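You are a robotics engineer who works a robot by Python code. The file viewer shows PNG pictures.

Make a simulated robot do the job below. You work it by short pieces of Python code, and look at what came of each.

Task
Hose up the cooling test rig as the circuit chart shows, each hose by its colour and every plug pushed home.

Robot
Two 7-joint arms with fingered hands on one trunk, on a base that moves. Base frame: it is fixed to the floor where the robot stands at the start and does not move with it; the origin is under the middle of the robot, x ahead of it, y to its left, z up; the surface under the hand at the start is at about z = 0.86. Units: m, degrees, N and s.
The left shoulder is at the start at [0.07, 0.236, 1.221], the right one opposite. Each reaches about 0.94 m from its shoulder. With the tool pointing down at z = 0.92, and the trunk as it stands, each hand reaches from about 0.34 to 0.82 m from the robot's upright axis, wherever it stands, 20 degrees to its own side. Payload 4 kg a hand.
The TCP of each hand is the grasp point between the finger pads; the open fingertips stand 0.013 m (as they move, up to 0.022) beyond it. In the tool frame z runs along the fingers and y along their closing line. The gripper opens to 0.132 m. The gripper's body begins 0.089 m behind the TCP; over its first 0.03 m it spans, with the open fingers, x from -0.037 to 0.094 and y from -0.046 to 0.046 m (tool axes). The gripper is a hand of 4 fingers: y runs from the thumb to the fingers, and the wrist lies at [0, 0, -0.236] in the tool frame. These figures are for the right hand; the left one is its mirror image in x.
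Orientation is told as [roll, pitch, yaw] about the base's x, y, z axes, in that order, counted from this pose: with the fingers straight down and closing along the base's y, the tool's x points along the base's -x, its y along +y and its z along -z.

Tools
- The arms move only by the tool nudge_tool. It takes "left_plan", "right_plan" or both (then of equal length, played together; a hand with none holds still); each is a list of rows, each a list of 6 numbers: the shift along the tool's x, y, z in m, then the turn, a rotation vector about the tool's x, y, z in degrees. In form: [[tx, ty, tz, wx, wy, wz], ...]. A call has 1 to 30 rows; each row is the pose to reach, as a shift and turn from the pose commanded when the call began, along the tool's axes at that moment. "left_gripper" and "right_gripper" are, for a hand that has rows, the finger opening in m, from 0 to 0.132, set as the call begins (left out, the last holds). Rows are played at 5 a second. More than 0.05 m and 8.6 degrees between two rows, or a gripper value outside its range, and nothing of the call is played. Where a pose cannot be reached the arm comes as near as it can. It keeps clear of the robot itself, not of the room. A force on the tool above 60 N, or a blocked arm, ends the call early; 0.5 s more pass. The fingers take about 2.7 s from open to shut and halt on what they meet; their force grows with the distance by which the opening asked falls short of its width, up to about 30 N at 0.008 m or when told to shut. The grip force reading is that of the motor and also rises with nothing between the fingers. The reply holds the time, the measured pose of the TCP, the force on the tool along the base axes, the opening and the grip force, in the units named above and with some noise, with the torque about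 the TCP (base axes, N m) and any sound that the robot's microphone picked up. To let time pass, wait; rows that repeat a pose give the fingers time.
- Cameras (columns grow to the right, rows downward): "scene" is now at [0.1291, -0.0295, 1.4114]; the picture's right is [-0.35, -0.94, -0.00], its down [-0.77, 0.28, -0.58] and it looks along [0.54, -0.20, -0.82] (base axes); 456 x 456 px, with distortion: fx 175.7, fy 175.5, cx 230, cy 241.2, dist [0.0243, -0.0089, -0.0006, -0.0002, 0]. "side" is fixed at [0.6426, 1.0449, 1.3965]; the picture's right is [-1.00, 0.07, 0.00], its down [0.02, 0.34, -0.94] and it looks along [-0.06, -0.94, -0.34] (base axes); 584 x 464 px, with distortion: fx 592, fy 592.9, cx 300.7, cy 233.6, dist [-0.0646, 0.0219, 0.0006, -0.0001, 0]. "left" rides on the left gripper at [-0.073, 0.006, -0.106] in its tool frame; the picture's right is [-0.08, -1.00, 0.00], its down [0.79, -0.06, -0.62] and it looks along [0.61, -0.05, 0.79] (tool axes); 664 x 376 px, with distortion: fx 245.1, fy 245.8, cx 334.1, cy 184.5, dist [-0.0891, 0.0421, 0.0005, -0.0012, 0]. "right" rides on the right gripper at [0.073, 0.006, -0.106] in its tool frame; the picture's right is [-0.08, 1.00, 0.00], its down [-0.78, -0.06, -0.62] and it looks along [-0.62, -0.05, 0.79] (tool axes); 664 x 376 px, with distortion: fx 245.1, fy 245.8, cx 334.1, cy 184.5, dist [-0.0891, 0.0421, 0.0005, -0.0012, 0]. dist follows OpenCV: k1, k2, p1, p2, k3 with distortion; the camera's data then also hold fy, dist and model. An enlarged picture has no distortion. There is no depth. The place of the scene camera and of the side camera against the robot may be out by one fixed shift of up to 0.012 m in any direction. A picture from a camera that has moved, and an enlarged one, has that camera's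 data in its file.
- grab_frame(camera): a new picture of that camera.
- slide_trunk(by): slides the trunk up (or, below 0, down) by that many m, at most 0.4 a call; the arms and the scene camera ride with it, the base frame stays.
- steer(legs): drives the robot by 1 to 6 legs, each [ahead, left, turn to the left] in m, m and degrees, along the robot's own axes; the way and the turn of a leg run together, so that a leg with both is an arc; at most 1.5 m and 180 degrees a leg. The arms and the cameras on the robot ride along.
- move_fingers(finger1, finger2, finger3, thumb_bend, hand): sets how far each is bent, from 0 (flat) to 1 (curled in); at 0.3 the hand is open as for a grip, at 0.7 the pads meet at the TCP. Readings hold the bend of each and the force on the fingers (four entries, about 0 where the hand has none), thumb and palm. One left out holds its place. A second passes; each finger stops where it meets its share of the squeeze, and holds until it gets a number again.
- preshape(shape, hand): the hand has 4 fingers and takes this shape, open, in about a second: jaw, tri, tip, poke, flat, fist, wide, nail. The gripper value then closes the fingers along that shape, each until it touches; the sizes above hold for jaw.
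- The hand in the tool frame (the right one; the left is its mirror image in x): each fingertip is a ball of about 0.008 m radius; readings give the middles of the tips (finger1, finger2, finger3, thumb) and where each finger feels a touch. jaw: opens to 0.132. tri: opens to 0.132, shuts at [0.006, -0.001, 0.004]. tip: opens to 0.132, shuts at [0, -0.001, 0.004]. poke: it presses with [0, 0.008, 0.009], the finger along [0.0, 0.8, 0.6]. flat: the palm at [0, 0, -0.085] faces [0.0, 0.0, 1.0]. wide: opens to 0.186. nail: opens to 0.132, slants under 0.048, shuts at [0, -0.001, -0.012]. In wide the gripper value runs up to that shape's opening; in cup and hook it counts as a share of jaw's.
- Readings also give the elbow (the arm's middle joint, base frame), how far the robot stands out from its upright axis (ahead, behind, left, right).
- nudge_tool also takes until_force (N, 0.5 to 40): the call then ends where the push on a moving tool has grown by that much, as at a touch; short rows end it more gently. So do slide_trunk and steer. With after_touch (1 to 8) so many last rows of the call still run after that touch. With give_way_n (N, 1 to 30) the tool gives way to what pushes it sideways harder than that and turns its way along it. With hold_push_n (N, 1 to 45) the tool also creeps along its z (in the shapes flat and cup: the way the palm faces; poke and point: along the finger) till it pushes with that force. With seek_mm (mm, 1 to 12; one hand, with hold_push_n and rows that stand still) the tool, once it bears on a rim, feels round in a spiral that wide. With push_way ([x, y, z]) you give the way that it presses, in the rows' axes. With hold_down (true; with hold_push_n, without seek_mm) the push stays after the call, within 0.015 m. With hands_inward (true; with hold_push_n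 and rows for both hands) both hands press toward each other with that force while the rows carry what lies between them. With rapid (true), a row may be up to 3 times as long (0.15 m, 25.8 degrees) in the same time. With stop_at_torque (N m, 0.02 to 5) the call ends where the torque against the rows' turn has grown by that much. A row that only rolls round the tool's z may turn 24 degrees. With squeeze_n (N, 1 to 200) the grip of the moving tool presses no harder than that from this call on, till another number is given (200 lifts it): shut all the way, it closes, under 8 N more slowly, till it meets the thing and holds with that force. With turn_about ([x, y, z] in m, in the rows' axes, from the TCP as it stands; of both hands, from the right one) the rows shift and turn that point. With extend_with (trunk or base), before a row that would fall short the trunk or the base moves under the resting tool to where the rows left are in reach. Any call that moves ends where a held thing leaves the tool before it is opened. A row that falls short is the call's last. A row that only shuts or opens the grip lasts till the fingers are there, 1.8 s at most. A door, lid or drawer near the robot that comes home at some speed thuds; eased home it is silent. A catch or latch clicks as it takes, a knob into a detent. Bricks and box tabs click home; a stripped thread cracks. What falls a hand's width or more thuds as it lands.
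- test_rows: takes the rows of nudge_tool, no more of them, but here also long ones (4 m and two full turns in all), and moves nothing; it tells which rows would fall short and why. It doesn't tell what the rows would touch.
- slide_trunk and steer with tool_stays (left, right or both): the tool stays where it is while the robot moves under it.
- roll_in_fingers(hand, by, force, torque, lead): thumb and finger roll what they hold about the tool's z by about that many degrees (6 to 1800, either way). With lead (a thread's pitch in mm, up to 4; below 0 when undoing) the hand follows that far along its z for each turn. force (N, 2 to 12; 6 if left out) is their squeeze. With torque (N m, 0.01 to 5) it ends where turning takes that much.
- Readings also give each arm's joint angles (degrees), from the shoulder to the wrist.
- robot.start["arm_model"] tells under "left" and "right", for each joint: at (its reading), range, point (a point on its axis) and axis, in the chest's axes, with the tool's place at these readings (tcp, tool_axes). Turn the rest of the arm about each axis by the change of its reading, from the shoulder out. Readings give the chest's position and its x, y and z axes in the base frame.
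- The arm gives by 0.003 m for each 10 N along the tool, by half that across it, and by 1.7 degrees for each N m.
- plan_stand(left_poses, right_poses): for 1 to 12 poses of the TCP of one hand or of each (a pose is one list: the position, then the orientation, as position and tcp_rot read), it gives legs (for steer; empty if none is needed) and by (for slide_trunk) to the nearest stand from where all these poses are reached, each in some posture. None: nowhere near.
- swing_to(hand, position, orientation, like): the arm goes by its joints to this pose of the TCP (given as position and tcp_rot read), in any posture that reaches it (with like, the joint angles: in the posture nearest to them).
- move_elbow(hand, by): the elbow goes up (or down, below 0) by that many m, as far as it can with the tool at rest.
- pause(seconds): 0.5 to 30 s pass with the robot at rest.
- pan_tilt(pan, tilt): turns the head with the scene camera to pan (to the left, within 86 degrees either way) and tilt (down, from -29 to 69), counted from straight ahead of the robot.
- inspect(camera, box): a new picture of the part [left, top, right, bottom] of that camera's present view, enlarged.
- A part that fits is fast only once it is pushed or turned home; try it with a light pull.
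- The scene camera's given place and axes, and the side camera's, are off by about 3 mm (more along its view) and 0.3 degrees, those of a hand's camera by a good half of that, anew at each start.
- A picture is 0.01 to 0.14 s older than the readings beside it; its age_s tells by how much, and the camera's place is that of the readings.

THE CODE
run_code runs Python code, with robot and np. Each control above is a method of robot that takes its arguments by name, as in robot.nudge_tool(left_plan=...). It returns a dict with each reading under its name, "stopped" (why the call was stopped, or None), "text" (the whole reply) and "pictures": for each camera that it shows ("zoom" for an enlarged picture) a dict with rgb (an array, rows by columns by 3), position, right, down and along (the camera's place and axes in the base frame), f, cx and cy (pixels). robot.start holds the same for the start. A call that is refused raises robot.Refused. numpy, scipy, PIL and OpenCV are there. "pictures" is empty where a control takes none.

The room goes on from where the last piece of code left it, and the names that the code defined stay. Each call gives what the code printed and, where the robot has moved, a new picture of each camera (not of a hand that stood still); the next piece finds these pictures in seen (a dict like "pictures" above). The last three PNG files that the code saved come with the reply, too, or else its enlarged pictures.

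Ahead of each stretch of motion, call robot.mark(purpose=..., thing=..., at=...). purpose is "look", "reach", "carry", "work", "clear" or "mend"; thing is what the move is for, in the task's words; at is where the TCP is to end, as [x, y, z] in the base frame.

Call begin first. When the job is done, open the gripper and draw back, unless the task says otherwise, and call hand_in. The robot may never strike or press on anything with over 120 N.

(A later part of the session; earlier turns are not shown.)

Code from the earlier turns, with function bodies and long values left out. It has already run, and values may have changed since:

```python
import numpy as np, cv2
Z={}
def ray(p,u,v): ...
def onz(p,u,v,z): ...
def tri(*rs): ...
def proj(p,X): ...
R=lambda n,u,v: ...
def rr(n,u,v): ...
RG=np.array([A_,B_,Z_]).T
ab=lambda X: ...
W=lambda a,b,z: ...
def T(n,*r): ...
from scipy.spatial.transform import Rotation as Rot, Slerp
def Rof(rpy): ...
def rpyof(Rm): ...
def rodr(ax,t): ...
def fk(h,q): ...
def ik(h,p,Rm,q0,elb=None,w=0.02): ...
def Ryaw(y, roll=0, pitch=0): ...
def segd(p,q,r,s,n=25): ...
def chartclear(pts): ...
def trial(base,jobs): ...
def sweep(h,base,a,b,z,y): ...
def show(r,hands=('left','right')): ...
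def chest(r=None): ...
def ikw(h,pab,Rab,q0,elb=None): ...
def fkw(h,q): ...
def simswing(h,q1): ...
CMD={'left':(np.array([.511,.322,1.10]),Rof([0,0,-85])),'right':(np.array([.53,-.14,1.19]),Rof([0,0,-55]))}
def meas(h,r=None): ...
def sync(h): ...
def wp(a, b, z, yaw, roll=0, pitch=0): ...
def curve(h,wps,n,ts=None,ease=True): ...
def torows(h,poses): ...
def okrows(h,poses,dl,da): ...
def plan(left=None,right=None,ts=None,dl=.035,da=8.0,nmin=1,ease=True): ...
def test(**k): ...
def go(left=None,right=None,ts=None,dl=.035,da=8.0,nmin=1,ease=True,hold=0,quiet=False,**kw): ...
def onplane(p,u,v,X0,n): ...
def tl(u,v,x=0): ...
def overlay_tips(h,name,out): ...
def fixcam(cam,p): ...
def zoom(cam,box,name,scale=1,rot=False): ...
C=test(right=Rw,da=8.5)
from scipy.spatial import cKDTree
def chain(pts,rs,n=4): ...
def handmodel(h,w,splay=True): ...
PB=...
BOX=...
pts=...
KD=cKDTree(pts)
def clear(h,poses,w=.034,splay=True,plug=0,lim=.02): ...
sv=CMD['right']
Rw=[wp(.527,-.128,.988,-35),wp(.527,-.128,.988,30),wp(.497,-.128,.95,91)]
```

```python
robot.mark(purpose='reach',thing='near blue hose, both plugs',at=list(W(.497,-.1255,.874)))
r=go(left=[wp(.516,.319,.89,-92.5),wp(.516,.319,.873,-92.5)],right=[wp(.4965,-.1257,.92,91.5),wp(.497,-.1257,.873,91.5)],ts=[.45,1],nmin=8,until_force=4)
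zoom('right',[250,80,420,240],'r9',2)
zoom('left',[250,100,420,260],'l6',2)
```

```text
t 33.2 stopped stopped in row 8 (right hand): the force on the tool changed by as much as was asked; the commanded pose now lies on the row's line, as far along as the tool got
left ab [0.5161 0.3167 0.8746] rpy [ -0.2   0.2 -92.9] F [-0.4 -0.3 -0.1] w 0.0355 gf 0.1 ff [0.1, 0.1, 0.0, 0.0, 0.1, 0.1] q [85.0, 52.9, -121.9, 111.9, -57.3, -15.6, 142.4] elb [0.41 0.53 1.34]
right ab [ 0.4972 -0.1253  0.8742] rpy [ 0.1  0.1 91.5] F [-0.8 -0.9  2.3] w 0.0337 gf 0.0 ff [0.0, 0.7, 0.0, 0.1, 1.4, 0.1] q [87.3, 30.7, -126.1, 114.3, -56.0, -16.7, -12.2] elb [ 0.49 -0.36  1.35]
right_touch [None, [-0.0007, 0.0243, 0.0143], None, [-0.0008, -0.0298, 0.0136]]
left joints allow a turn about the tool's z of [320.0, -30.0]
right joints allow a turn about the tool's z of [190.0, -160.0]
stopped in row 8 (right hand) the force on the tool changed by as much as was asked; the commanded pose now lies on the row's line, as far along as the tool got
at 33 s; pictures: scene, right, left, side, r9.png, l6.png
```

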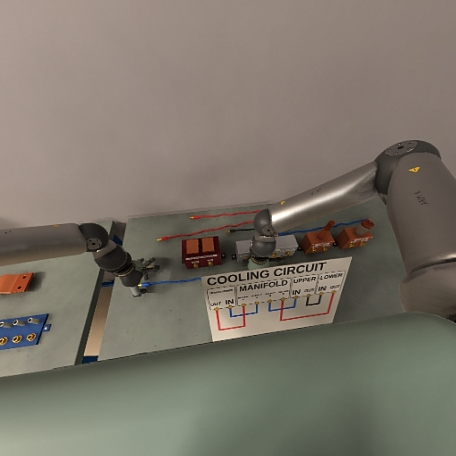

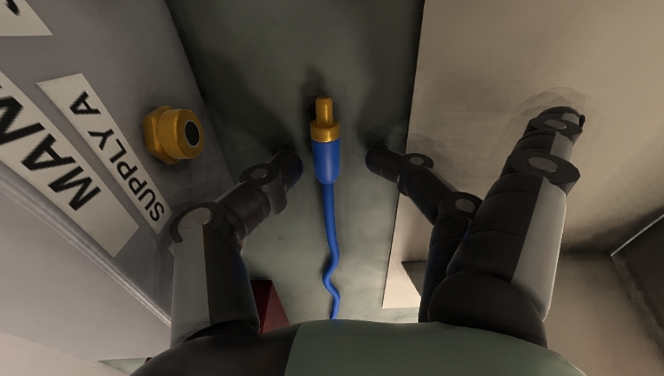

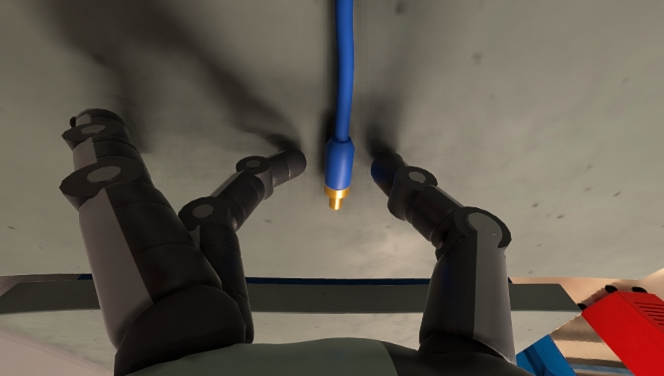

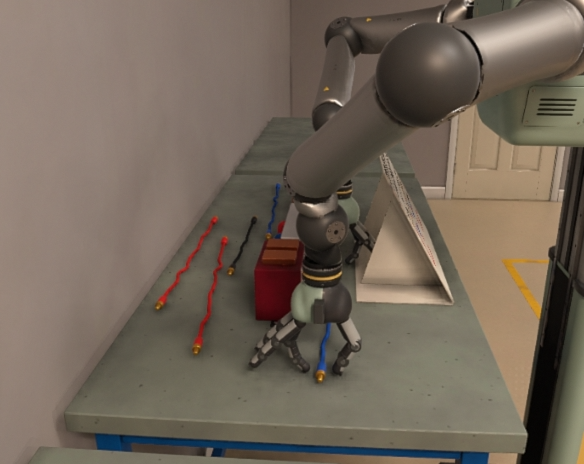

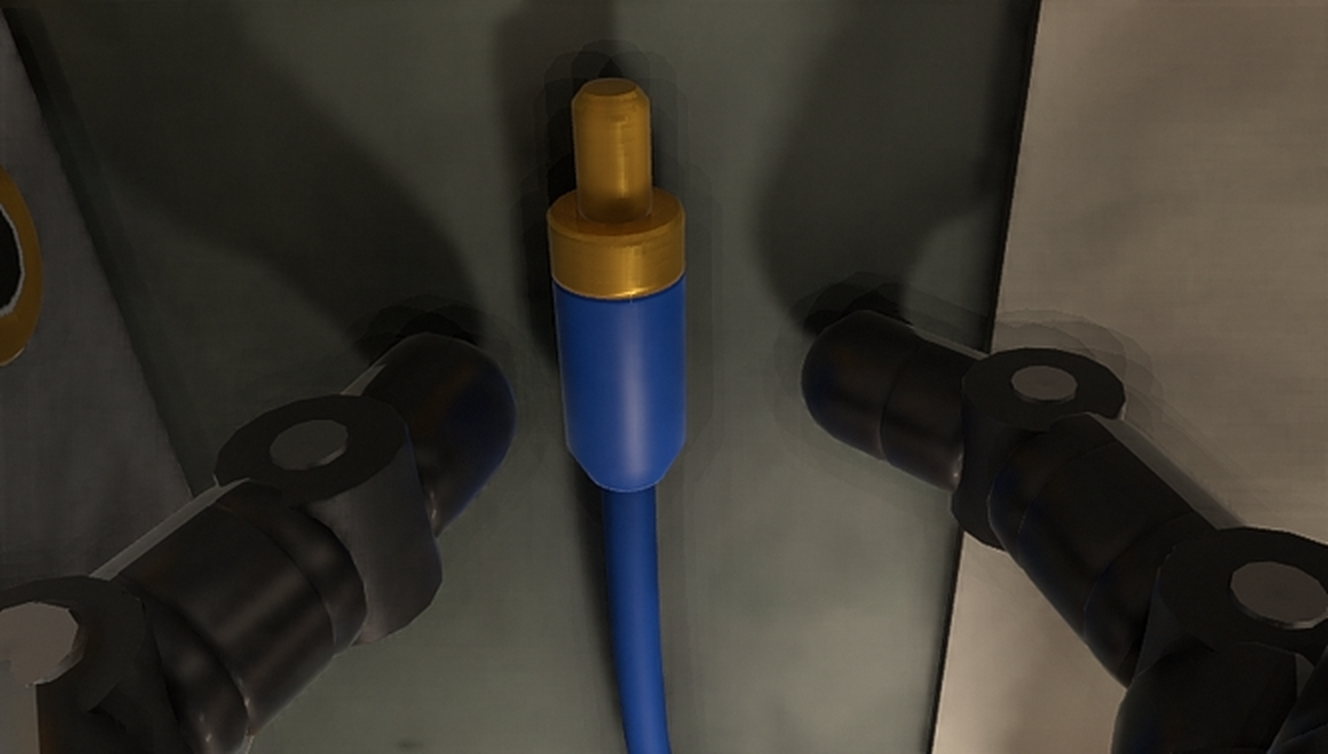

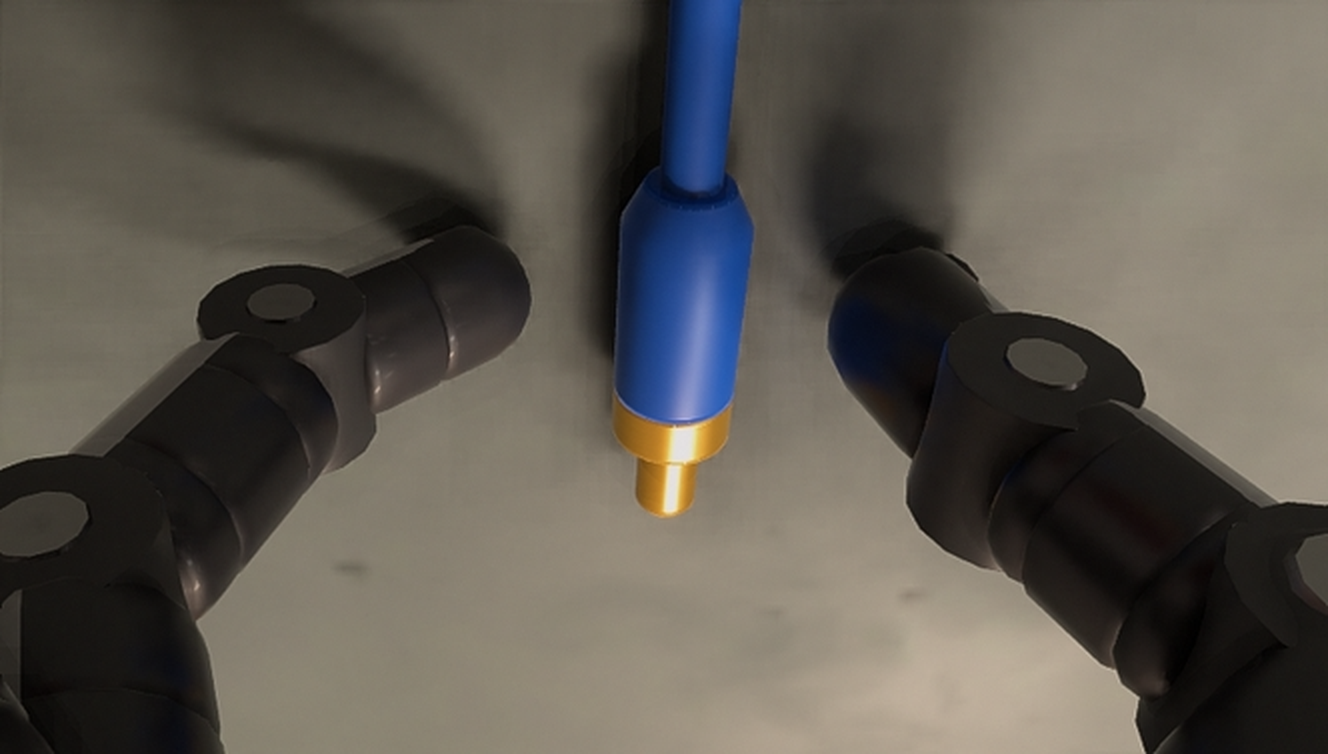

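```python
CAMT={}
def toolcam(h,p):
    P0,Rm=meas(h);M=(RG@Rm).T;q=dict(p)
    q['position']=M@(p['position']-RG@P0)
    for k in('right','down','along'): q[k]=M@p[k]
    return q
tr,tlc=toolcam('right',Z['r9']),toolcam('left',Z['l6'])
print(tr['position'],tr['along'],tlc['position'],tlc['along'])
print('R',np.array([onz(tr,u,v,.0062) for u,v in [(610,88),(616,210),(619,272),(626,440),(629,472),(553,270),(685,270),(574,150),(651,150),(450,402),(862,380)]]))
print('L',np.array([onz(tlc,u,v,.0066) for u,v in [(664,502),(671,430),(673,390),(687,228),(696,184),(616,330),(744,335),(636,485),(696,485),(470,292),(895,320)]]))
```

```text
[ 0.0731  0.0052 -0.1076] [-0.6139 -0.0475  0.7879] [-0.0695  0.0069 -0.1072] [ 0.6151 -0.0514  0.7868]
R [[ 0.036  -0.0025  0.0062]
 [ 0.0231 -0.0032  0.0062]
 [ 0.0158 -0.0036  0.0062]
 [-0.0069 -0.005   0.0062]
 [-0.0118 -0.0051  0.0062]
 [ 0.0166 -0.0109  0.0062]
 [ 0.0155  0.0037  0.0062]
 [ 0.03   -0.0069  0.0062]
 [ 0.0293  0.001   0.0062]
 [ 0.0003 -0.0256  0.0062]
 [-0.0004  0.0236  0.0062]]
L [[ 0.0374 -0.0026  0.0066]
 [ 0.0245 -0.0025  0.0066]
 [ 0.0179 -0.0021  0.0066]
 [-0.0055 -0.0017  0.0066]
 [-0.0111 -0.0021  0.0066]
 [ 0.0093  0.0056  0.0066]
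 [ 0.0088 -0.01    0.0066]
 [ 0.0345  0.0014  0.0066]
 [ 0.0339 -0.0067  0.0066]
 [ 0.0052  0.0232  0.0066]
 [ 0.0051 -0.028   0.0066]]
at 33 s; pictures: none, as the robot has not moved
```

```python
for h in('left','right'):
    for i in range(3):
        g=robot.grab_frame(camera=h)
        if i==0: print(list(g.keys()))
        if h+'_position' in g:
            p=g['pictures'][h];M=Rof(g[h+'_tcp_rot']).T
            print(h,M@(p['position']-np.array(g[h+'_position'])),M@p['right'],M@p['down'],M@p['along'],ab(g[h+'_position']))
    p=robot.start['pictures'][h];g=robot.start;M=Rof(g[h+'_tcp_rot']).T
    print('start',h,M@(p['position']-np.array(g[h+'_position'])),M@p['right'],M@p['down'],M@p['along'])
```

```text
['stopped', 'text', 'taken', 'pictures']
start left [-0.072   0.0057 -0.1066] [-0.079  -0.9969  0.0012] [ 0.785  -0.0629 -0.6164] [ 0.6146 -0.0478  0.7875]
['stopped', 'text', 'taken', 'pictures']
start right [ 0.0738  0.0045 -0.106 ] [-0.076   0.9971 -0.0019] [-0.7828 -0.0609 -0.6193] [-0.6176 -0.0455  0.7851]
at 33 s; pictures: none, as the robot has not moved
```

```python
for h in('left','right'):
    L=[robot.grab_frame(camera=h)['pictures'][h] for i in range(4)]
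    print(h,np.array([np.r_[ab(p['position']),ab(p['along'])] for p in L]))
def nomcam(h):
    s=1 if h=='right' else -1
    al=np.array([-.6155*s,-.048,.7866]);al/=np.linalg.norm(al)
    ri=np.array([-.078,.997*s,0]);ri-=al*(ri@al);ri/=np.linalg.norm(ri)
    return dict(position=np.array([.073*s,.006,-.106]),right=ri,down=np.cross(al,ri),along=al)
def toolcam(h,p):
    q=dict(p);q.update(nomcam(h));return fixcam(h,q)
print(nomcam('left'),nomcam('right'))
tr,tlc=toolcam('right',Z['r9']),toolcam('left',Z['l6'])
print('R',np.array([onz(tr,u,v,.0062) for u,v in [(610,88),(616,210),(619,272),(626,440),(629,472),(553,270),(685,270),(574,150),(651,150),(442,407),(866,380)]]))
print('L',np.array([onz(tlc,u,v,.0066) for u,v in [(664,502),(671,430),(673,390),(687,228),(696,184),(616,330),(744,335),(636,485),(696,485),(466,291),(903,322)]]))
```

```text
left [[ 0.5172  0.2454  0.9806 -0.023   0.6198 -0.7845]
 [ 0.5172  0.2454  0.9806 -0.023   0.6198 -0.7845]
 [ 0.5172  0.2454  0.9806 -0.023   0.6198 -0.7845]
 [ 0.5172  0.2454  0.9806 -0.023   0.6198 -0.7845]]
right [[ 0.4951 -0.1993  0.9812  0.0299  0.6136 -0.7891]
 [ 0.4951 -0.1993  0.9812  0.0299  0.6136 -0.7891]
 [ 0.4951 -0.1993  0.9812  0.0299  0.6136 -0.7891]
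 [ 0.4951 -0.1993  0.9812  0.0299  0.6136 -0.7891]]
{'position': array([-0.073,  0.006, -0.106]), 'right': array([-0.0779, -0.997 ,  0.0001]), 'down': array([ 0.7842, -0.0614, -0.6174]), 'along': array([ 0.6155, -0.048 ,  0.7866])} {'position': array([ 0.073,  0.006, -0.106]), 'right': array([-0.0779,  0.997 , -0.0001]), 'down': array([-0.7842, -0.0614, -0.6174]), 'along': array([-0.6155, -0.048 ,  0.7866])}
R [[ 0.0349 -0.0008  0.0062]
 [ 0.0221 -0.0015  0.0062]
 [ 0.0149 -0.0019  0.0062]
 [-0.0077 -0.0033  0.0062]
 [-0.0126 -0.0034  0.0062]
 [ 0.0157 -0.0091  0.0062]
 [ 0.0146  0.0053  0.0062]
 [ 0.029  -0.0052  0.0062]
 [ 0.0283  0.0027  0.0062]
 [-0.0012 -0.0248  0.0062]
 [-0.0013  0.0256  0.0062]]
L [[ 0.0351 -0.0004  0.0066]
 [ 0.0222 -0.0003  0.0066]
 [ 0.0157  0.      0.0066]
 [-0.0077  0.0004  0.0066]
 [-0.0133 -0.      0.0066]
 [ 0.007   0.0077  0.0066]
 [ 0.0065 -0.0079  0.0066]
 [ 0.0322  0.0036  0.0066]
 [ 0.0316 -0.0045  0.0066]
 [ 0.0028  0.0257  0.0066]
 [ 0.0031 -0.0268  0.0066]]
at 33 s; pictures: none, as the robot has not moved
```

```python
def rel(h,da=0,db=0,dz=0,dyaw=0,dpitch=0,droll=0):
    p,Rm=CMD[h];e=rpyof(Rm)
    return (p+np.array([da,db,dz]),Rof([e[0]+droll,e[1]+dpitch,e[2]+dyaw]))
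r=go(left=[rel('left',0,-.001,0)],right=[rel('right',.002,0,.0005)],nmin=2,hold=5,left_gripper=0,right_gripper=0)
for h in ('left','right'): print(r[h+'_bend'],r[h+'_fingertips'])
zoom('right',[250,80,420,240],'r9',2)
zoom('left',[250,100,420,260],'l6',2)
```

```text
t 35.2 stopped None
left ab [0.5162 0.3168 0.8746] rpy [ -0.2   0.2 -92.9] F [-0.2 -0.5 -0.5] w 0.0115 gf 30.0 ff [0.0, 26.2, 0.1, 0.0, 26.0, 0.0] q [85.0, 52.9, -121.9, 111.9, -57.3, -15.6, 142.4] elb [0.41 0.53 1.34]
right ab [ 0.5009 -0.1261  0.8752] rpy [ 0.3  0.2 91.7] F [-0.2  0.1 -0.4] w 0.0108 gf 30.0 ff [0.1, 25.6, 0.0, 0.1, 25.3, 0.0] q [87.4, 30.6, -126.0, 114.1, -56.0, -16.4, -12.4] elb [ 0.49 -0.36  1.35]
left_mean force [-0.05, -0.03, 0.08]
left_touch [None, [-0.0004, 0.0073, 0.0051], None, [-0.0005, -0.007, 0.0045]]
right_mean force [0.18, 0.06, 0.13]
right_touch [None, [-0.0008, 0.007, 0.0038], None, [-0.0008, -0.0072, 0.0037]]
left joints allow a turn about the tool's z of [320.0, -30.0]
right joints allow a turn about the tool's z of [190.0, -160.0]
[0.09, 0.69, 0.09, 0.67] [[-0.0231, 0.0946, -0.005], [-0.0002, 0.0113, 0.0042], [0.0231, 0.0954, -0.0057], [0.0, -0.0128, 0.0021]]
[0.14, 0.69, 0.14, 0.67] [[0.0233, 0.0901, -0.0024], [-0.0007, 0.0112, 0.0033], [-0.023, 0.0901, -0.0019], [-0.0001, -0.013, 0.0023]]
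at 35 s; pictures: scene, right, left, side, r9.png, l6.png
```

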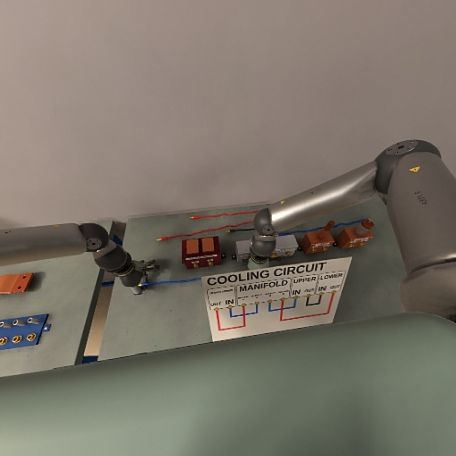

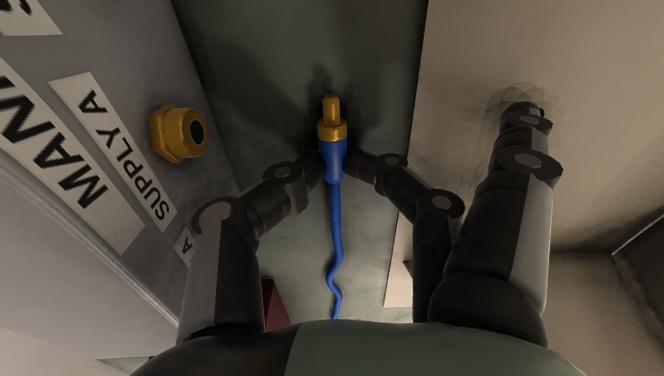

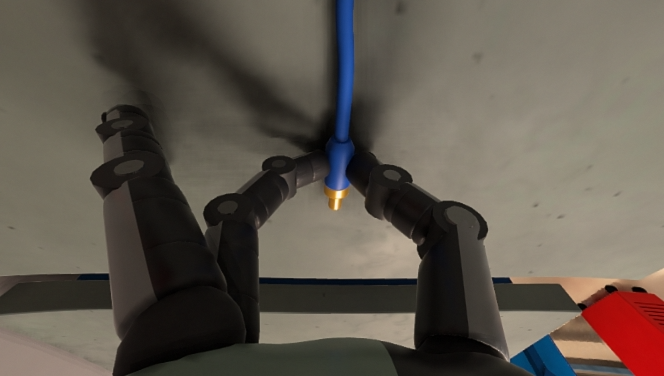

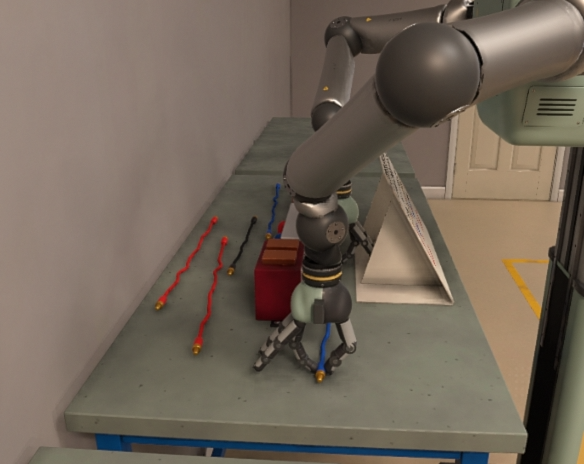

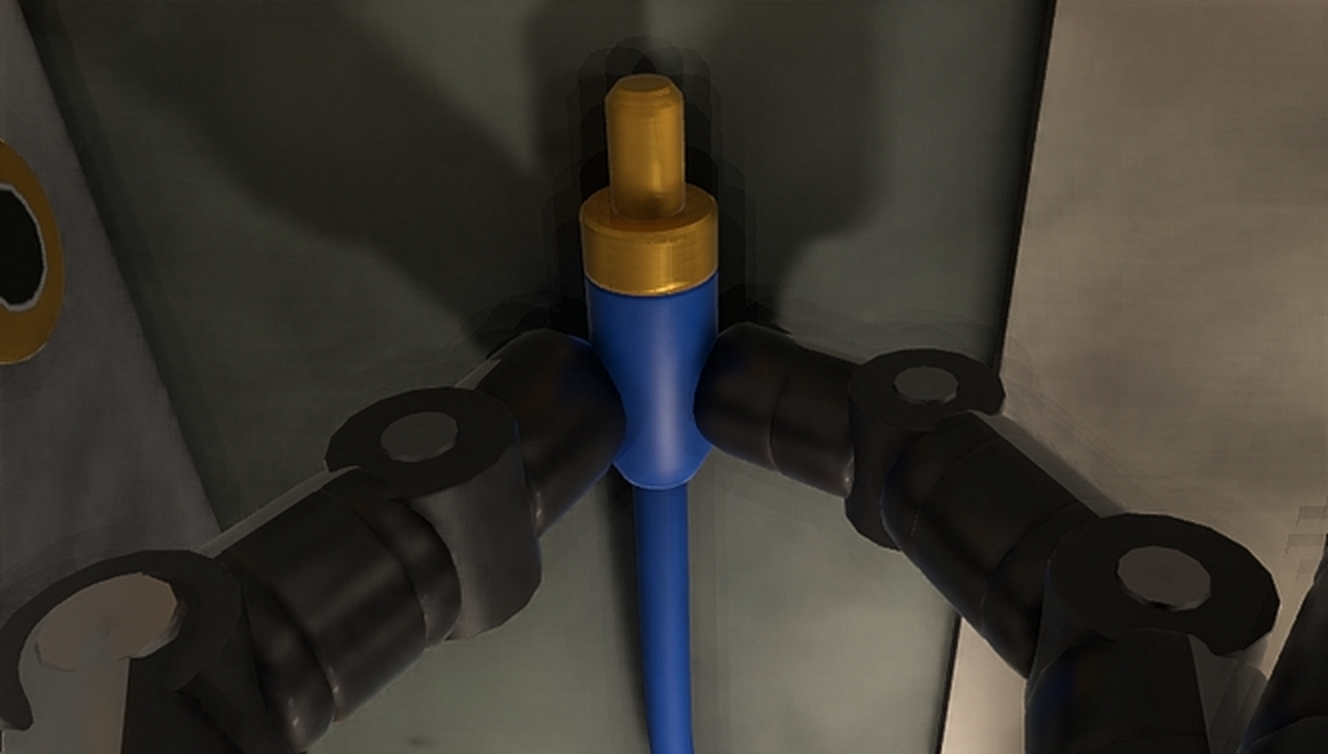

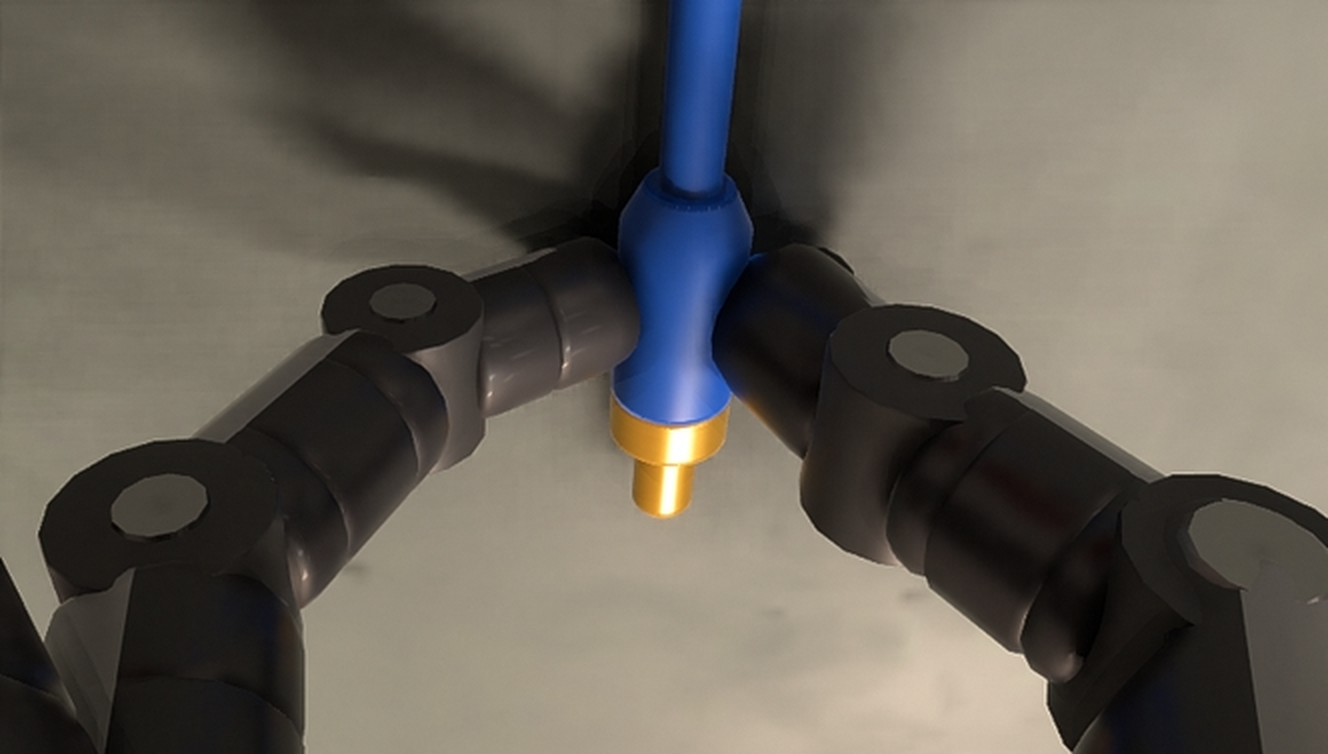

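```python
Lw=[wp(.512,.30,.905,-110),wp(.503,.225,.925,-160),wp(.501,.043,.9075,-180)]
Rw=[wp(.499,-.127,.90,96),wp(.497,-.14,.92,135),wp(.501,-.161,.9075,180)]
C=test(left=Lw,right=Rw,ts=[.22,.58,1],nmin=18)
clear('left',C['left'],w=.012,plug=1);clear('right',C['right'],w=.012,plug=-1)
```

```text
26 rows: every row is in reach
left fingertips at the last pose, as now bent (base frame): [[0.468, -0.118, 0.913], [0.503, -0.038, 0.904], [0.514, -0.124, 0.913], [0.506, -0.014, 0.906]]
right fingertips at the last pose, as now bent (base frame): [[0.482, -0.324, 0.909], [0.471, -0.242, 0.903], [0.437, -0.317, 0.909], [0.474, -0.219, 0.905]]
left clear: {'trafo': (-0.0092, 'f13', 13), 'tblocks': (-0.0005, 'f13', 14), 'T_OUT': (0.0113, 'plug', 21), 'T_IN': (0.0115, 'plug', 25)}
right clear: {'manif': (0.0056, 'thumb', 0), 'cbase': (0.0128, 'f13', 0), 'RET_A': (0.0005, 'thumb', 0), 'SUP_A': (0.0115, 'plug', 25), 'RET_B': (0.019, 'f13', 25)}
at 35 s; pictures: scene, side
```

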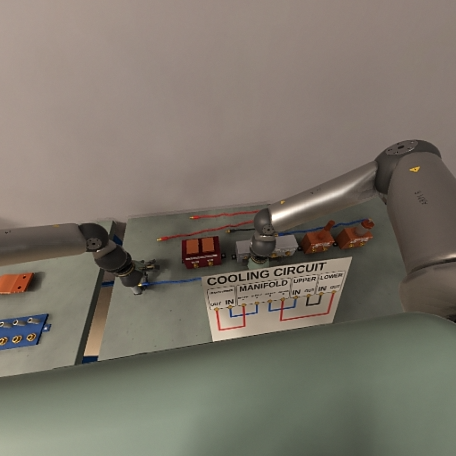

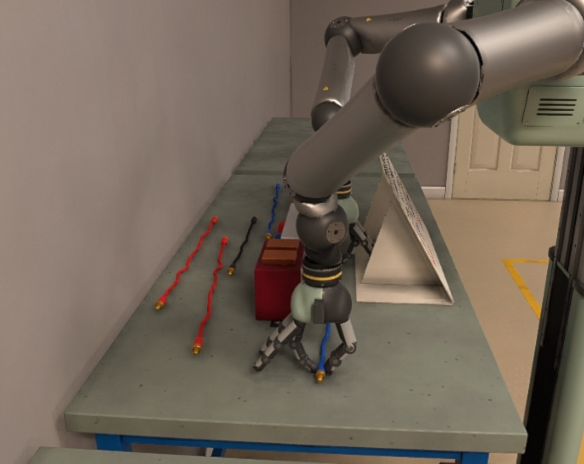

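```python
Lw=[wp(.505,.305,.90,-115),wp(.487,.25,.92,-166),wp(.492,.14,.915,-180),wp(.501,.043,.9075,-180)]
Rw=[wp(.493,-.129,.897,97),wp(.493,-.137,.915,125),wp(.496,-.152,.915,160),wp(.501,-.161,.9075,180)]
ts=[.2,.52,.77,1]
C=plan(left=Lw,right=Rw,ts=ts,nmin=18,da=8.5);print(len(C['left']))
clear('left',C['left'],w=.012,plug=1);clear('right',C['right'],w=.012,plug=-1)
```

```text
27
left clear: {'trafo': (0.0185, 'f13', 13), 'T_OUT': (0.0167, 'plug', 22), 'T_IN': (0.0115, 'plug', 26)}
right clear: {'manif': (0.0059, 'thumb', 0), 'cbase': (0.0127, 'f13', 0), 'RET_A': (0.0006, 'thumb', 0), 'SUP_A': (0.0115, 'plug', 26), 'RET_B': (0.019, 'f13', 26)}
at 35 s; pictures: none, as the robot has not moved
```

```python
robot.mark(purpose='carry',thing='blue hose to TRANSFORMER IN and SUPPLY A',at=list(W(.501,.043,.9075)))
r=go(left=Lw,right=Rw,ts=ts,nmin=18,da=8.5)
for h in ('left','right'): print(r[h+'_bend'],r[h+'_fingertips'])
zoom('right',[250,20,420,200],'r10',1.6)
zoom('left',[250,120,420,280],'l7',1.6)
zoom('side',[275,215,372,312],'s6',2)
```

```text
t 42.3 stopped stopped in row 27 (left hand): the held thing left the tool; the commanded pose is now the measured one
left ab [0.5041 0.0449 0.908 ] rpy [   0.1    0.1 -179.3] F [-0.5  0.  -0.5] w 0.0 gf 1.2 ff [0.0, 0.1, 0.0, 0.1, 0.0, 0.0] q [86.6, 10.2, -116.5, 105.9, -64.5, -10.7, 94.7] elb [0.52 0.3  1.35]
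right ab [ 0.501  -0.1621  0.907 ] rpy [ -0.3  -0.1 179.9] F [-0.4  0.5  0. ] w 0.0107 gf 30.4 ff [0.0, 25.3, 0.0, 0.1, 25.0, 0.1] q [91.0, 38.8, -124.7, 119.1, -58.8, -15.1, -104.0] elb [ 0.47 -0.4   1.37]
right_touch [None, [0.0001, 0.0073, 0.0044], None, [-0.0001, -0.0076, 0.0038]]
left joints allow a turn about the tool's z of [280.0, -80.0]
right joints allow a turn about the tool's z of [280.0, -70.0]
stopped in row 27 (left hand) the held thing left the tool; the commanded pose is now the measured one
[0.04, 0.7, 0.04, 0.7] [[-0.0227, 0.0997, -0.0114], [-0.0003, 0.0069, 0.0049], [0.023, 0.1005, -0.0109], [0.0, -0.0099, 0.0049]]
[0.16, 0.69, 0.16, 0.67] [[0.0228, 0.0881, -0.0013], [-0.0007, 0.0112, 0.0033], [-0.023, 0.0881, -0.0005], [-0.0001, -0.013, 0.0023]]
at 42 s; pictures: scene, right, left, side, r10.png, l7.png, s6.png
```

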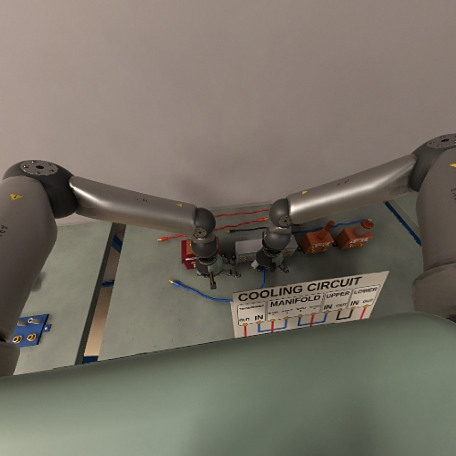

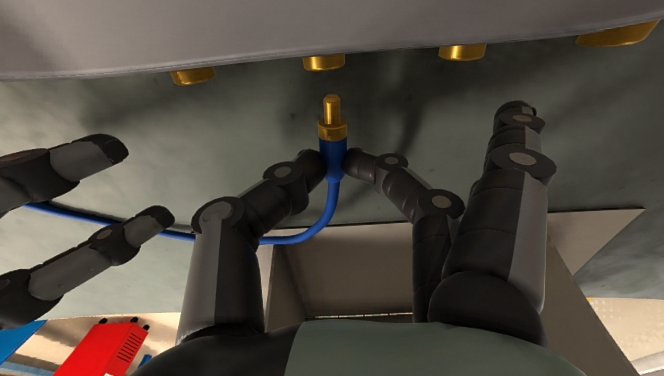

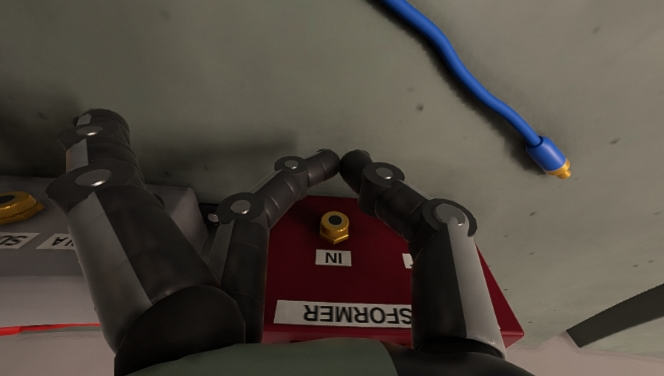

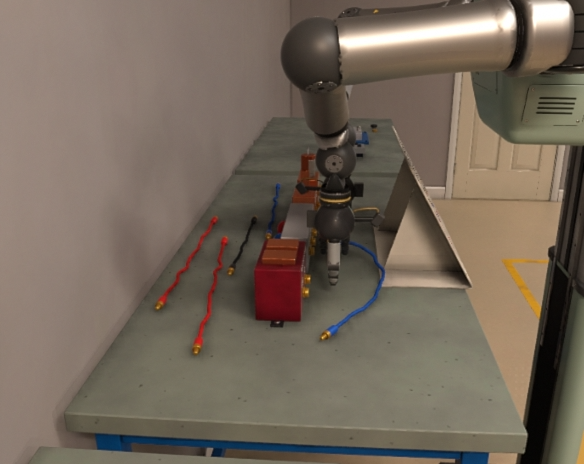

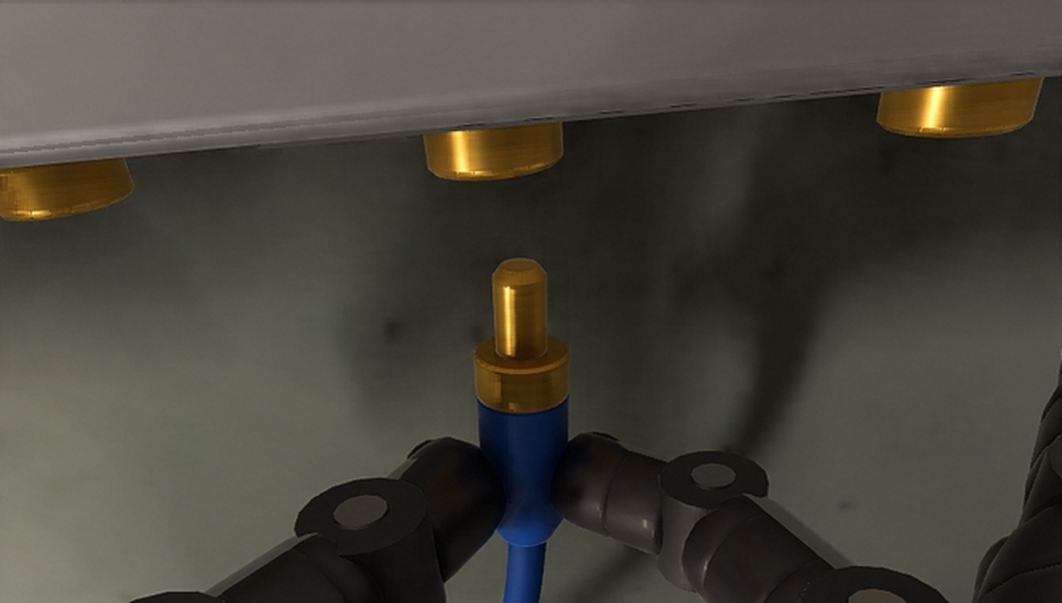

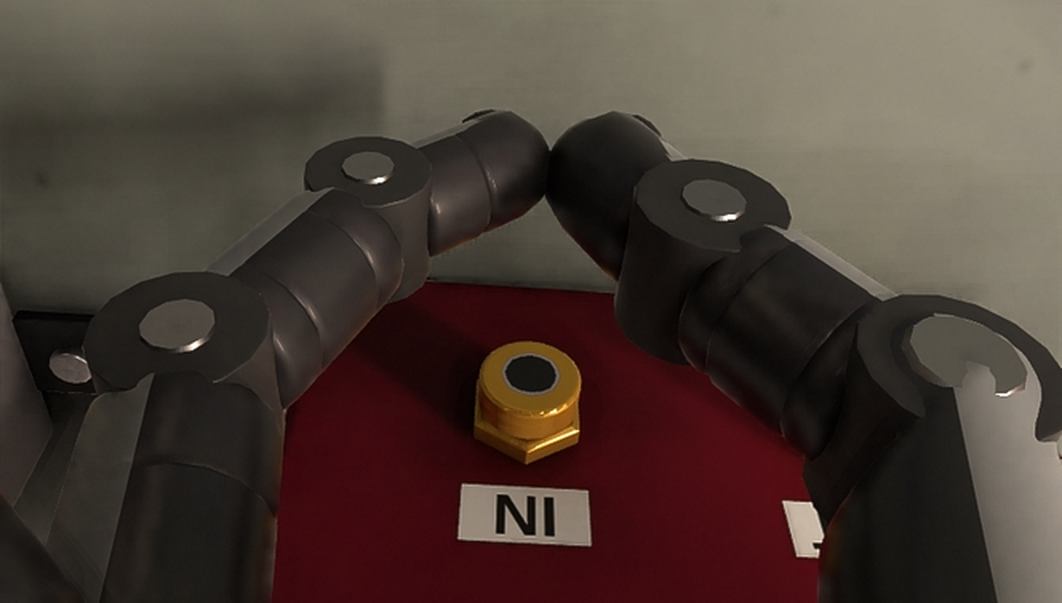

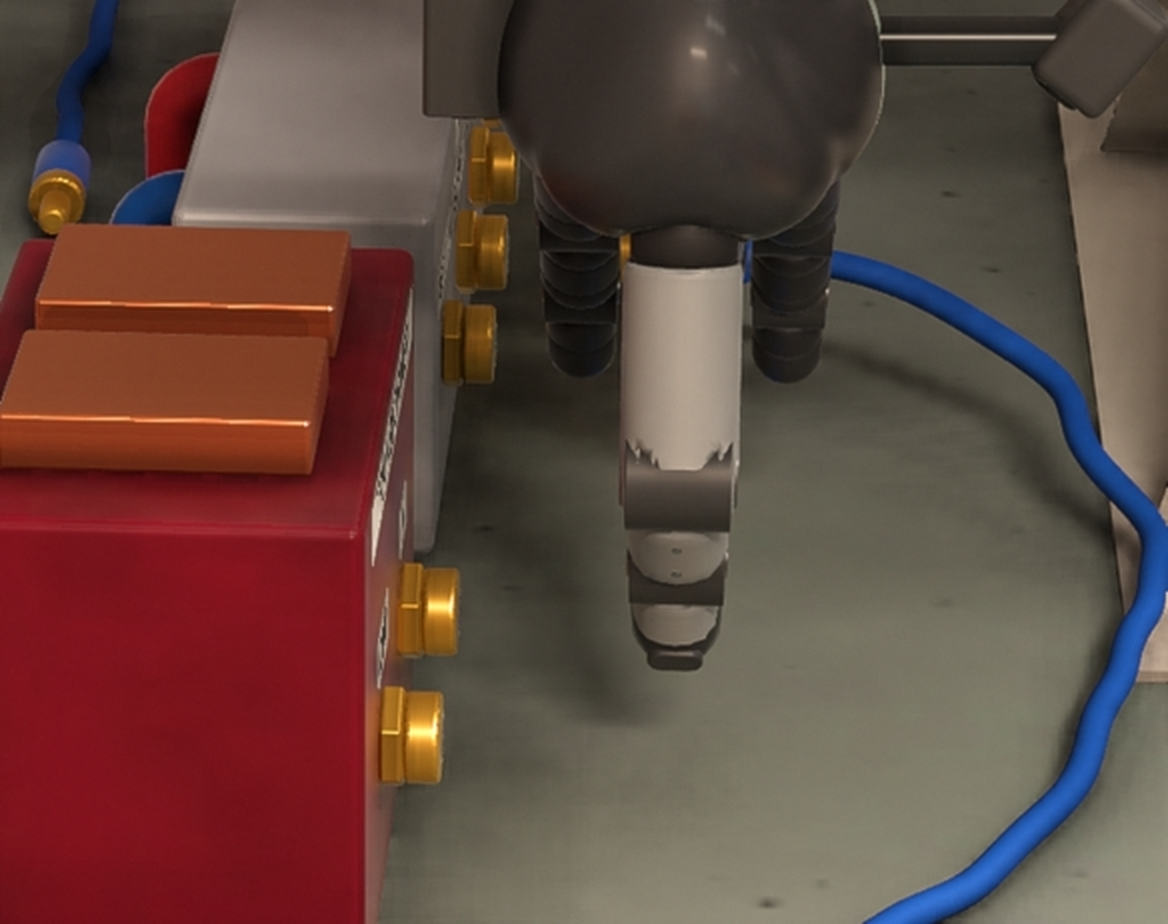

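```python
zoom('side',[300,130,480,360],'s7',2)
zoom('scene',[160,220,400,345],'c6',2)
zoom('right',[0,150,664,376],'r11',1.7)
```

```text
at 42 s; pictures: s7.png, c6.png, r11.png
```

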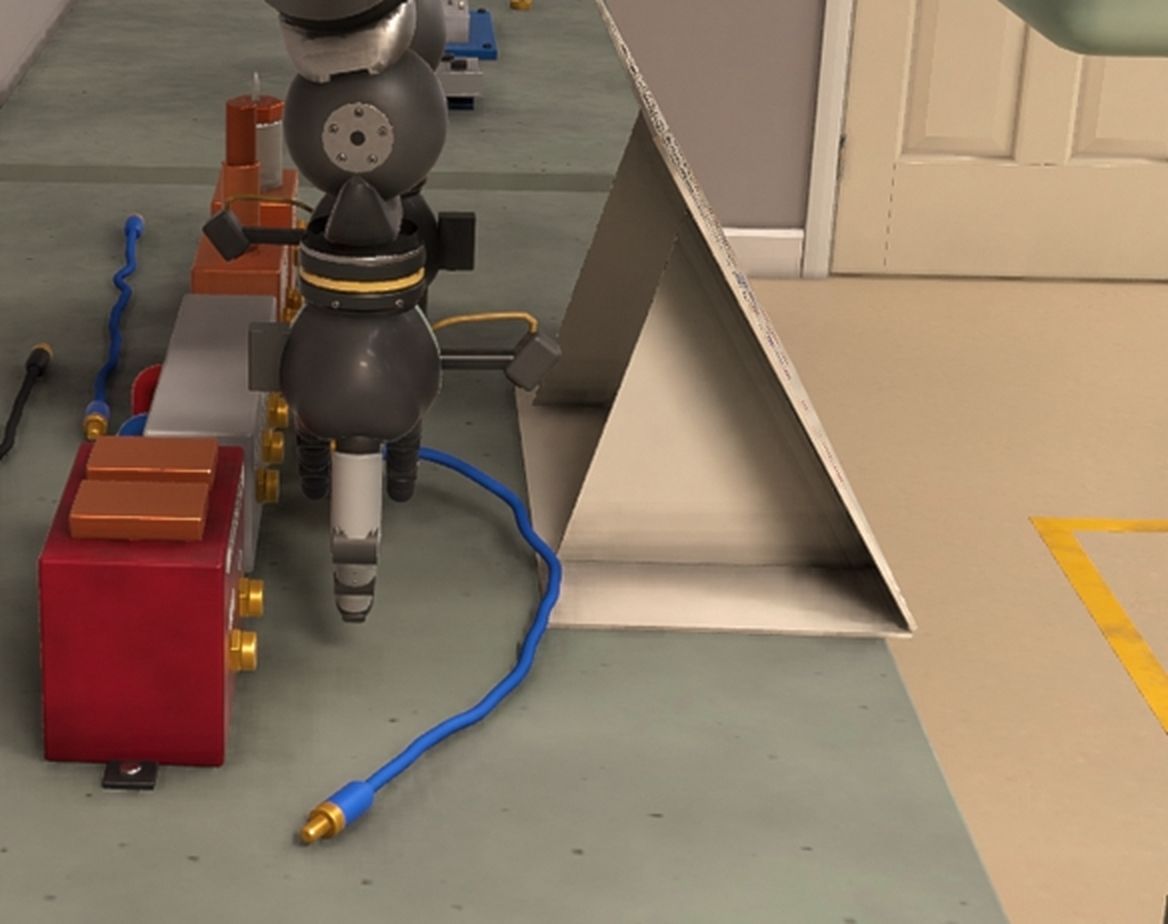

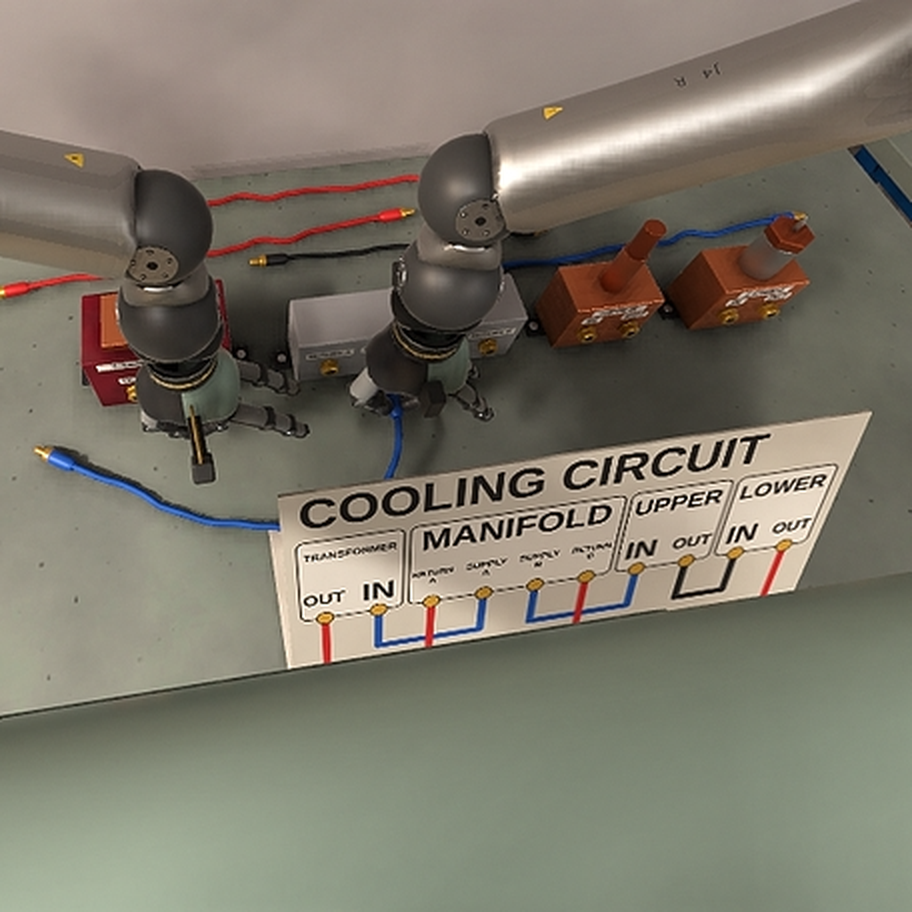

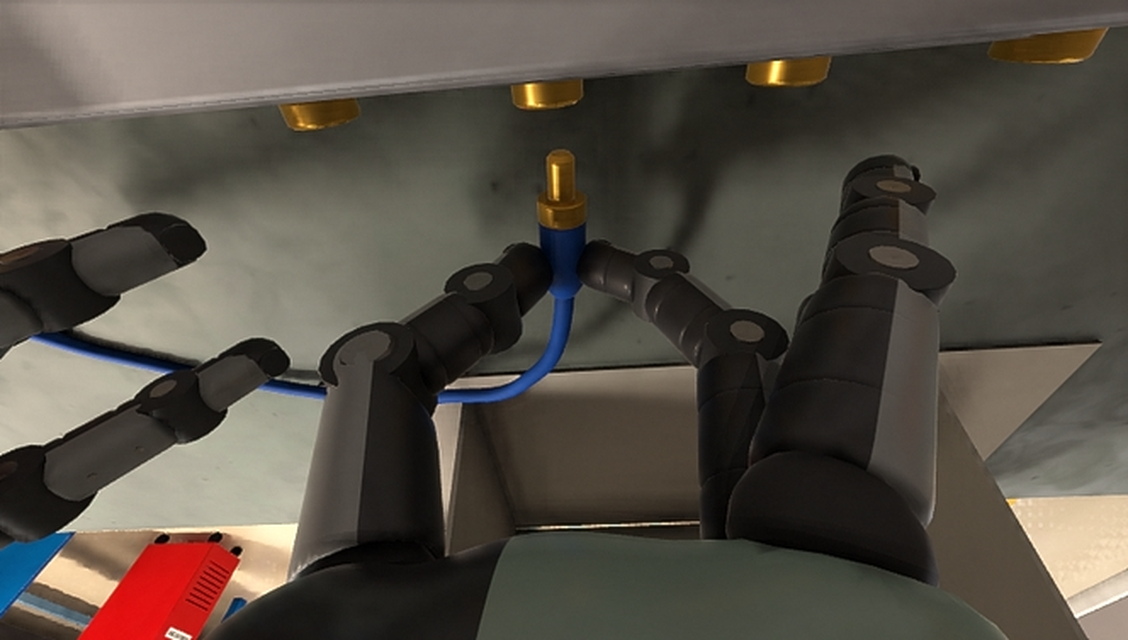

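```python
print('side back-left old/new',ab(onz(Z['s1'],765,572,.864)),ab(onz(Z['s7'],543,625,.864)))
print('side back-right old/new',ab(onz(Z['s1'],756,319,.864)),ab(onz(Z['s7'],515,388,.864)))
print('side front-left old/new',ab(onz(Z['s1'],1108,578,.864)),ab(onz(Z['s7'],914,632,.864)))
print('side gus1 old/new',ab(onz(Z['s3'],857,747,.864)),ab(onz(Z['s7'],557,560,.864)))
print('side gus2 old/new',ab(onz(Z['s3'],839,466,.864)),ab(onz(Z['s7'],535,403,.864)))
print('scene top-left old/new',ab(onz(Z['c5'],198,661,1.128)),ab(onz(Z['c6'],278,493,1.128)))
print('scene top-right new',ab(onz(Z['c6'],871,412,1.128)))
print('right back-right',ab(onz(Z['r11'],1101,343,.864)),'gus1',ab(onz(Z['r11'],462,400,.864)))
print('hose',np.array([ab(onz(Z['s7'],u,v,.865)) for u,v in [(305,836),(370,790),(420,745),(475,714),(522,670),(548,600),(555,570)]]))
```

```text
side back-left old/new [0.4545 0.0605 0.864 ] [ 0.4036 -0.0174  0.864 ]
side back-right old/new [ 0.4553 -0.3665  0.864 ] [ 0.4031 -0.395   0.864 ]
side front-left old/new [0.2615 0.0536 0.864 ] [ 0.2099 -0.0232  0.864 ]
side gus1 old/new [ 0.4433 -0.0277  0.864 ] [ 0.3913 -0.1042  0.864 ]
side gus2 old/new [ 0.4447 -0.2838  0.864 ] [ 0.391  -0.3658  0.864 ]
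scene top-left old/new [0.4114 0.0721 1.128 ] [ 0.3605 -0.0048  1.128 ]
scene top-right new [ 0.3601 -0.4209  1.128 ]
right back-right [ 0.4066 -0.4273  0.864 ] gus1 [ 0.3852 -0.093   0.864 ]
hose [[ 0.5196  0.2119  0.865 ]
 [ 0.4917  0.1685  0.865 ]
 [ 0.4688  0.1234  0.865 ]
 [ 0.442   0.0895  0.865 ]
 [ 0.4171  0.0393  0.865 ]
 [ 0.3994 -0.0473  0.865 ]
 [ 0.3934 -0.0878  0.865 ]]
at 42 s; pictures: none, as the robot has not moved
```

```python
r=robot.pause(seconds=1.0);show(r);print(r['text'])
print(robot.test_rows(right_plan=[[0,0,0,0,0,0]]).keys())
```

```text
t 43.4 stopped None
left ab [0.504  0.0449 0.9079] rpy [   0.1    0.1 -179.3] F [ 0.3 -0.8  0.4] w 0.0 gf 30.2 ff [0.0, 0.0, 0.1, 0.0, 0.0, 0.0] q [86.6, 10.2, -116.5, 105.9, -64.5, -10.7, 94.7] elb [0.52 0.3  1.35]
right ab [ 0.5009 -0.1622  0.907 ] rpy [ -0.3  -0.1 179.9] F [-0.3 -0.   0.2] w 0.0107 gf 29.8 ff [0.0, 25.3, 0.1, 0.0, 25.0, 0.0] q [91.0, 38.8, -124.7, 119.1, -58.8, -15.1, -104.0] elb [ 0.47 -0.4   1.37]
time_s: 43.4
left_position: [0.5052, -0.0276, 0.9079]
left_tcp_rot: [0.1, 0.1, 172.5]
left_wrist_force: [0.2, -0.8, 0.4]
left_mean force: [0.22, -0.01, -0.11]
left_moment: [0.0, -0.02, 0.02]
left_grip_width: 0.0
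left_gripper_force: 30.2
left_shape: tip
left_bend: [0.15, 0.71, 0.15, 0.7]
left_finger forces: [0.0, 0.0, 0.1, 0.0, 0.0, 0.0]
left_fingertips: [[-0.023, 0.0886, -0.0014], [0.0002, 0.004, 0.0046], [0.0225, 0.0896, -0.0025], [0.0001, -0.0063, 0.0026]]
left_joint angles: [86.6, 10.2, -116.5, 105.9, -64.5, -10.7, 94.7]
left_elbow: [0.5608, 0.2196, 1.3482]
right_position: [0.4726, -0.2321, 0.907]
right_tcp_rot: [-0.3, -0.1, 171.7]
right_wrist_force: [-0.3, 0.0, 0.2]
right_mean force: [-0.05, -0.06, -0.09]
right_moment: [-0.03, 0.0, 0.01]
right_grip_width: 0.0107
right_gripper_force: 29.8
right_shape: tip
right_bend: [0.16, 0.69, 0.16, 0.67]
right_finger forces: [0.0, 25.3, 0.1, 0.0, 25.0, 0.0]
right_fingertips: [[0.0228, 0.0881, -0.0013], [-0.0007, 0.0112, 0.0033], [-0.023, 0.0881, -0.0005], [-0.0001, -0.013, 0.0023]]
right_touch: [-, [-0.0001, 0.008, 0.0055], -, [0.0005, -0.0071, 0.0039]]
right_joint angles: [91.0, 38.8, -124.7, 119.1, -58.8, -15.1, -104.0]
right_elbow: [0.404, -0.4644, 1.3662]
trunk travel left (down, up): [-0.861, 0.079]
robot x, y, heading: [0.1071, 0.0126, -8.0]
stands out: [0.493, 0.288, 0.337, 0.514]
chest position: [0.1157, 0.0119, 1.3821]
chest axes: [[0.9901, -0.1407, -0.0036], [0.1407, 0.9901, 0.0008], [0.0035, -0.0013, 1.0]]
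head pan, tilt: [-8.0, 57.9]
dict_keys(['stopped', 'text', 'every row is in reach', 'right fingertips at the last pose, as now bent (base frame)', 'pictures'])
at 43 s; pictures: scene, side
```

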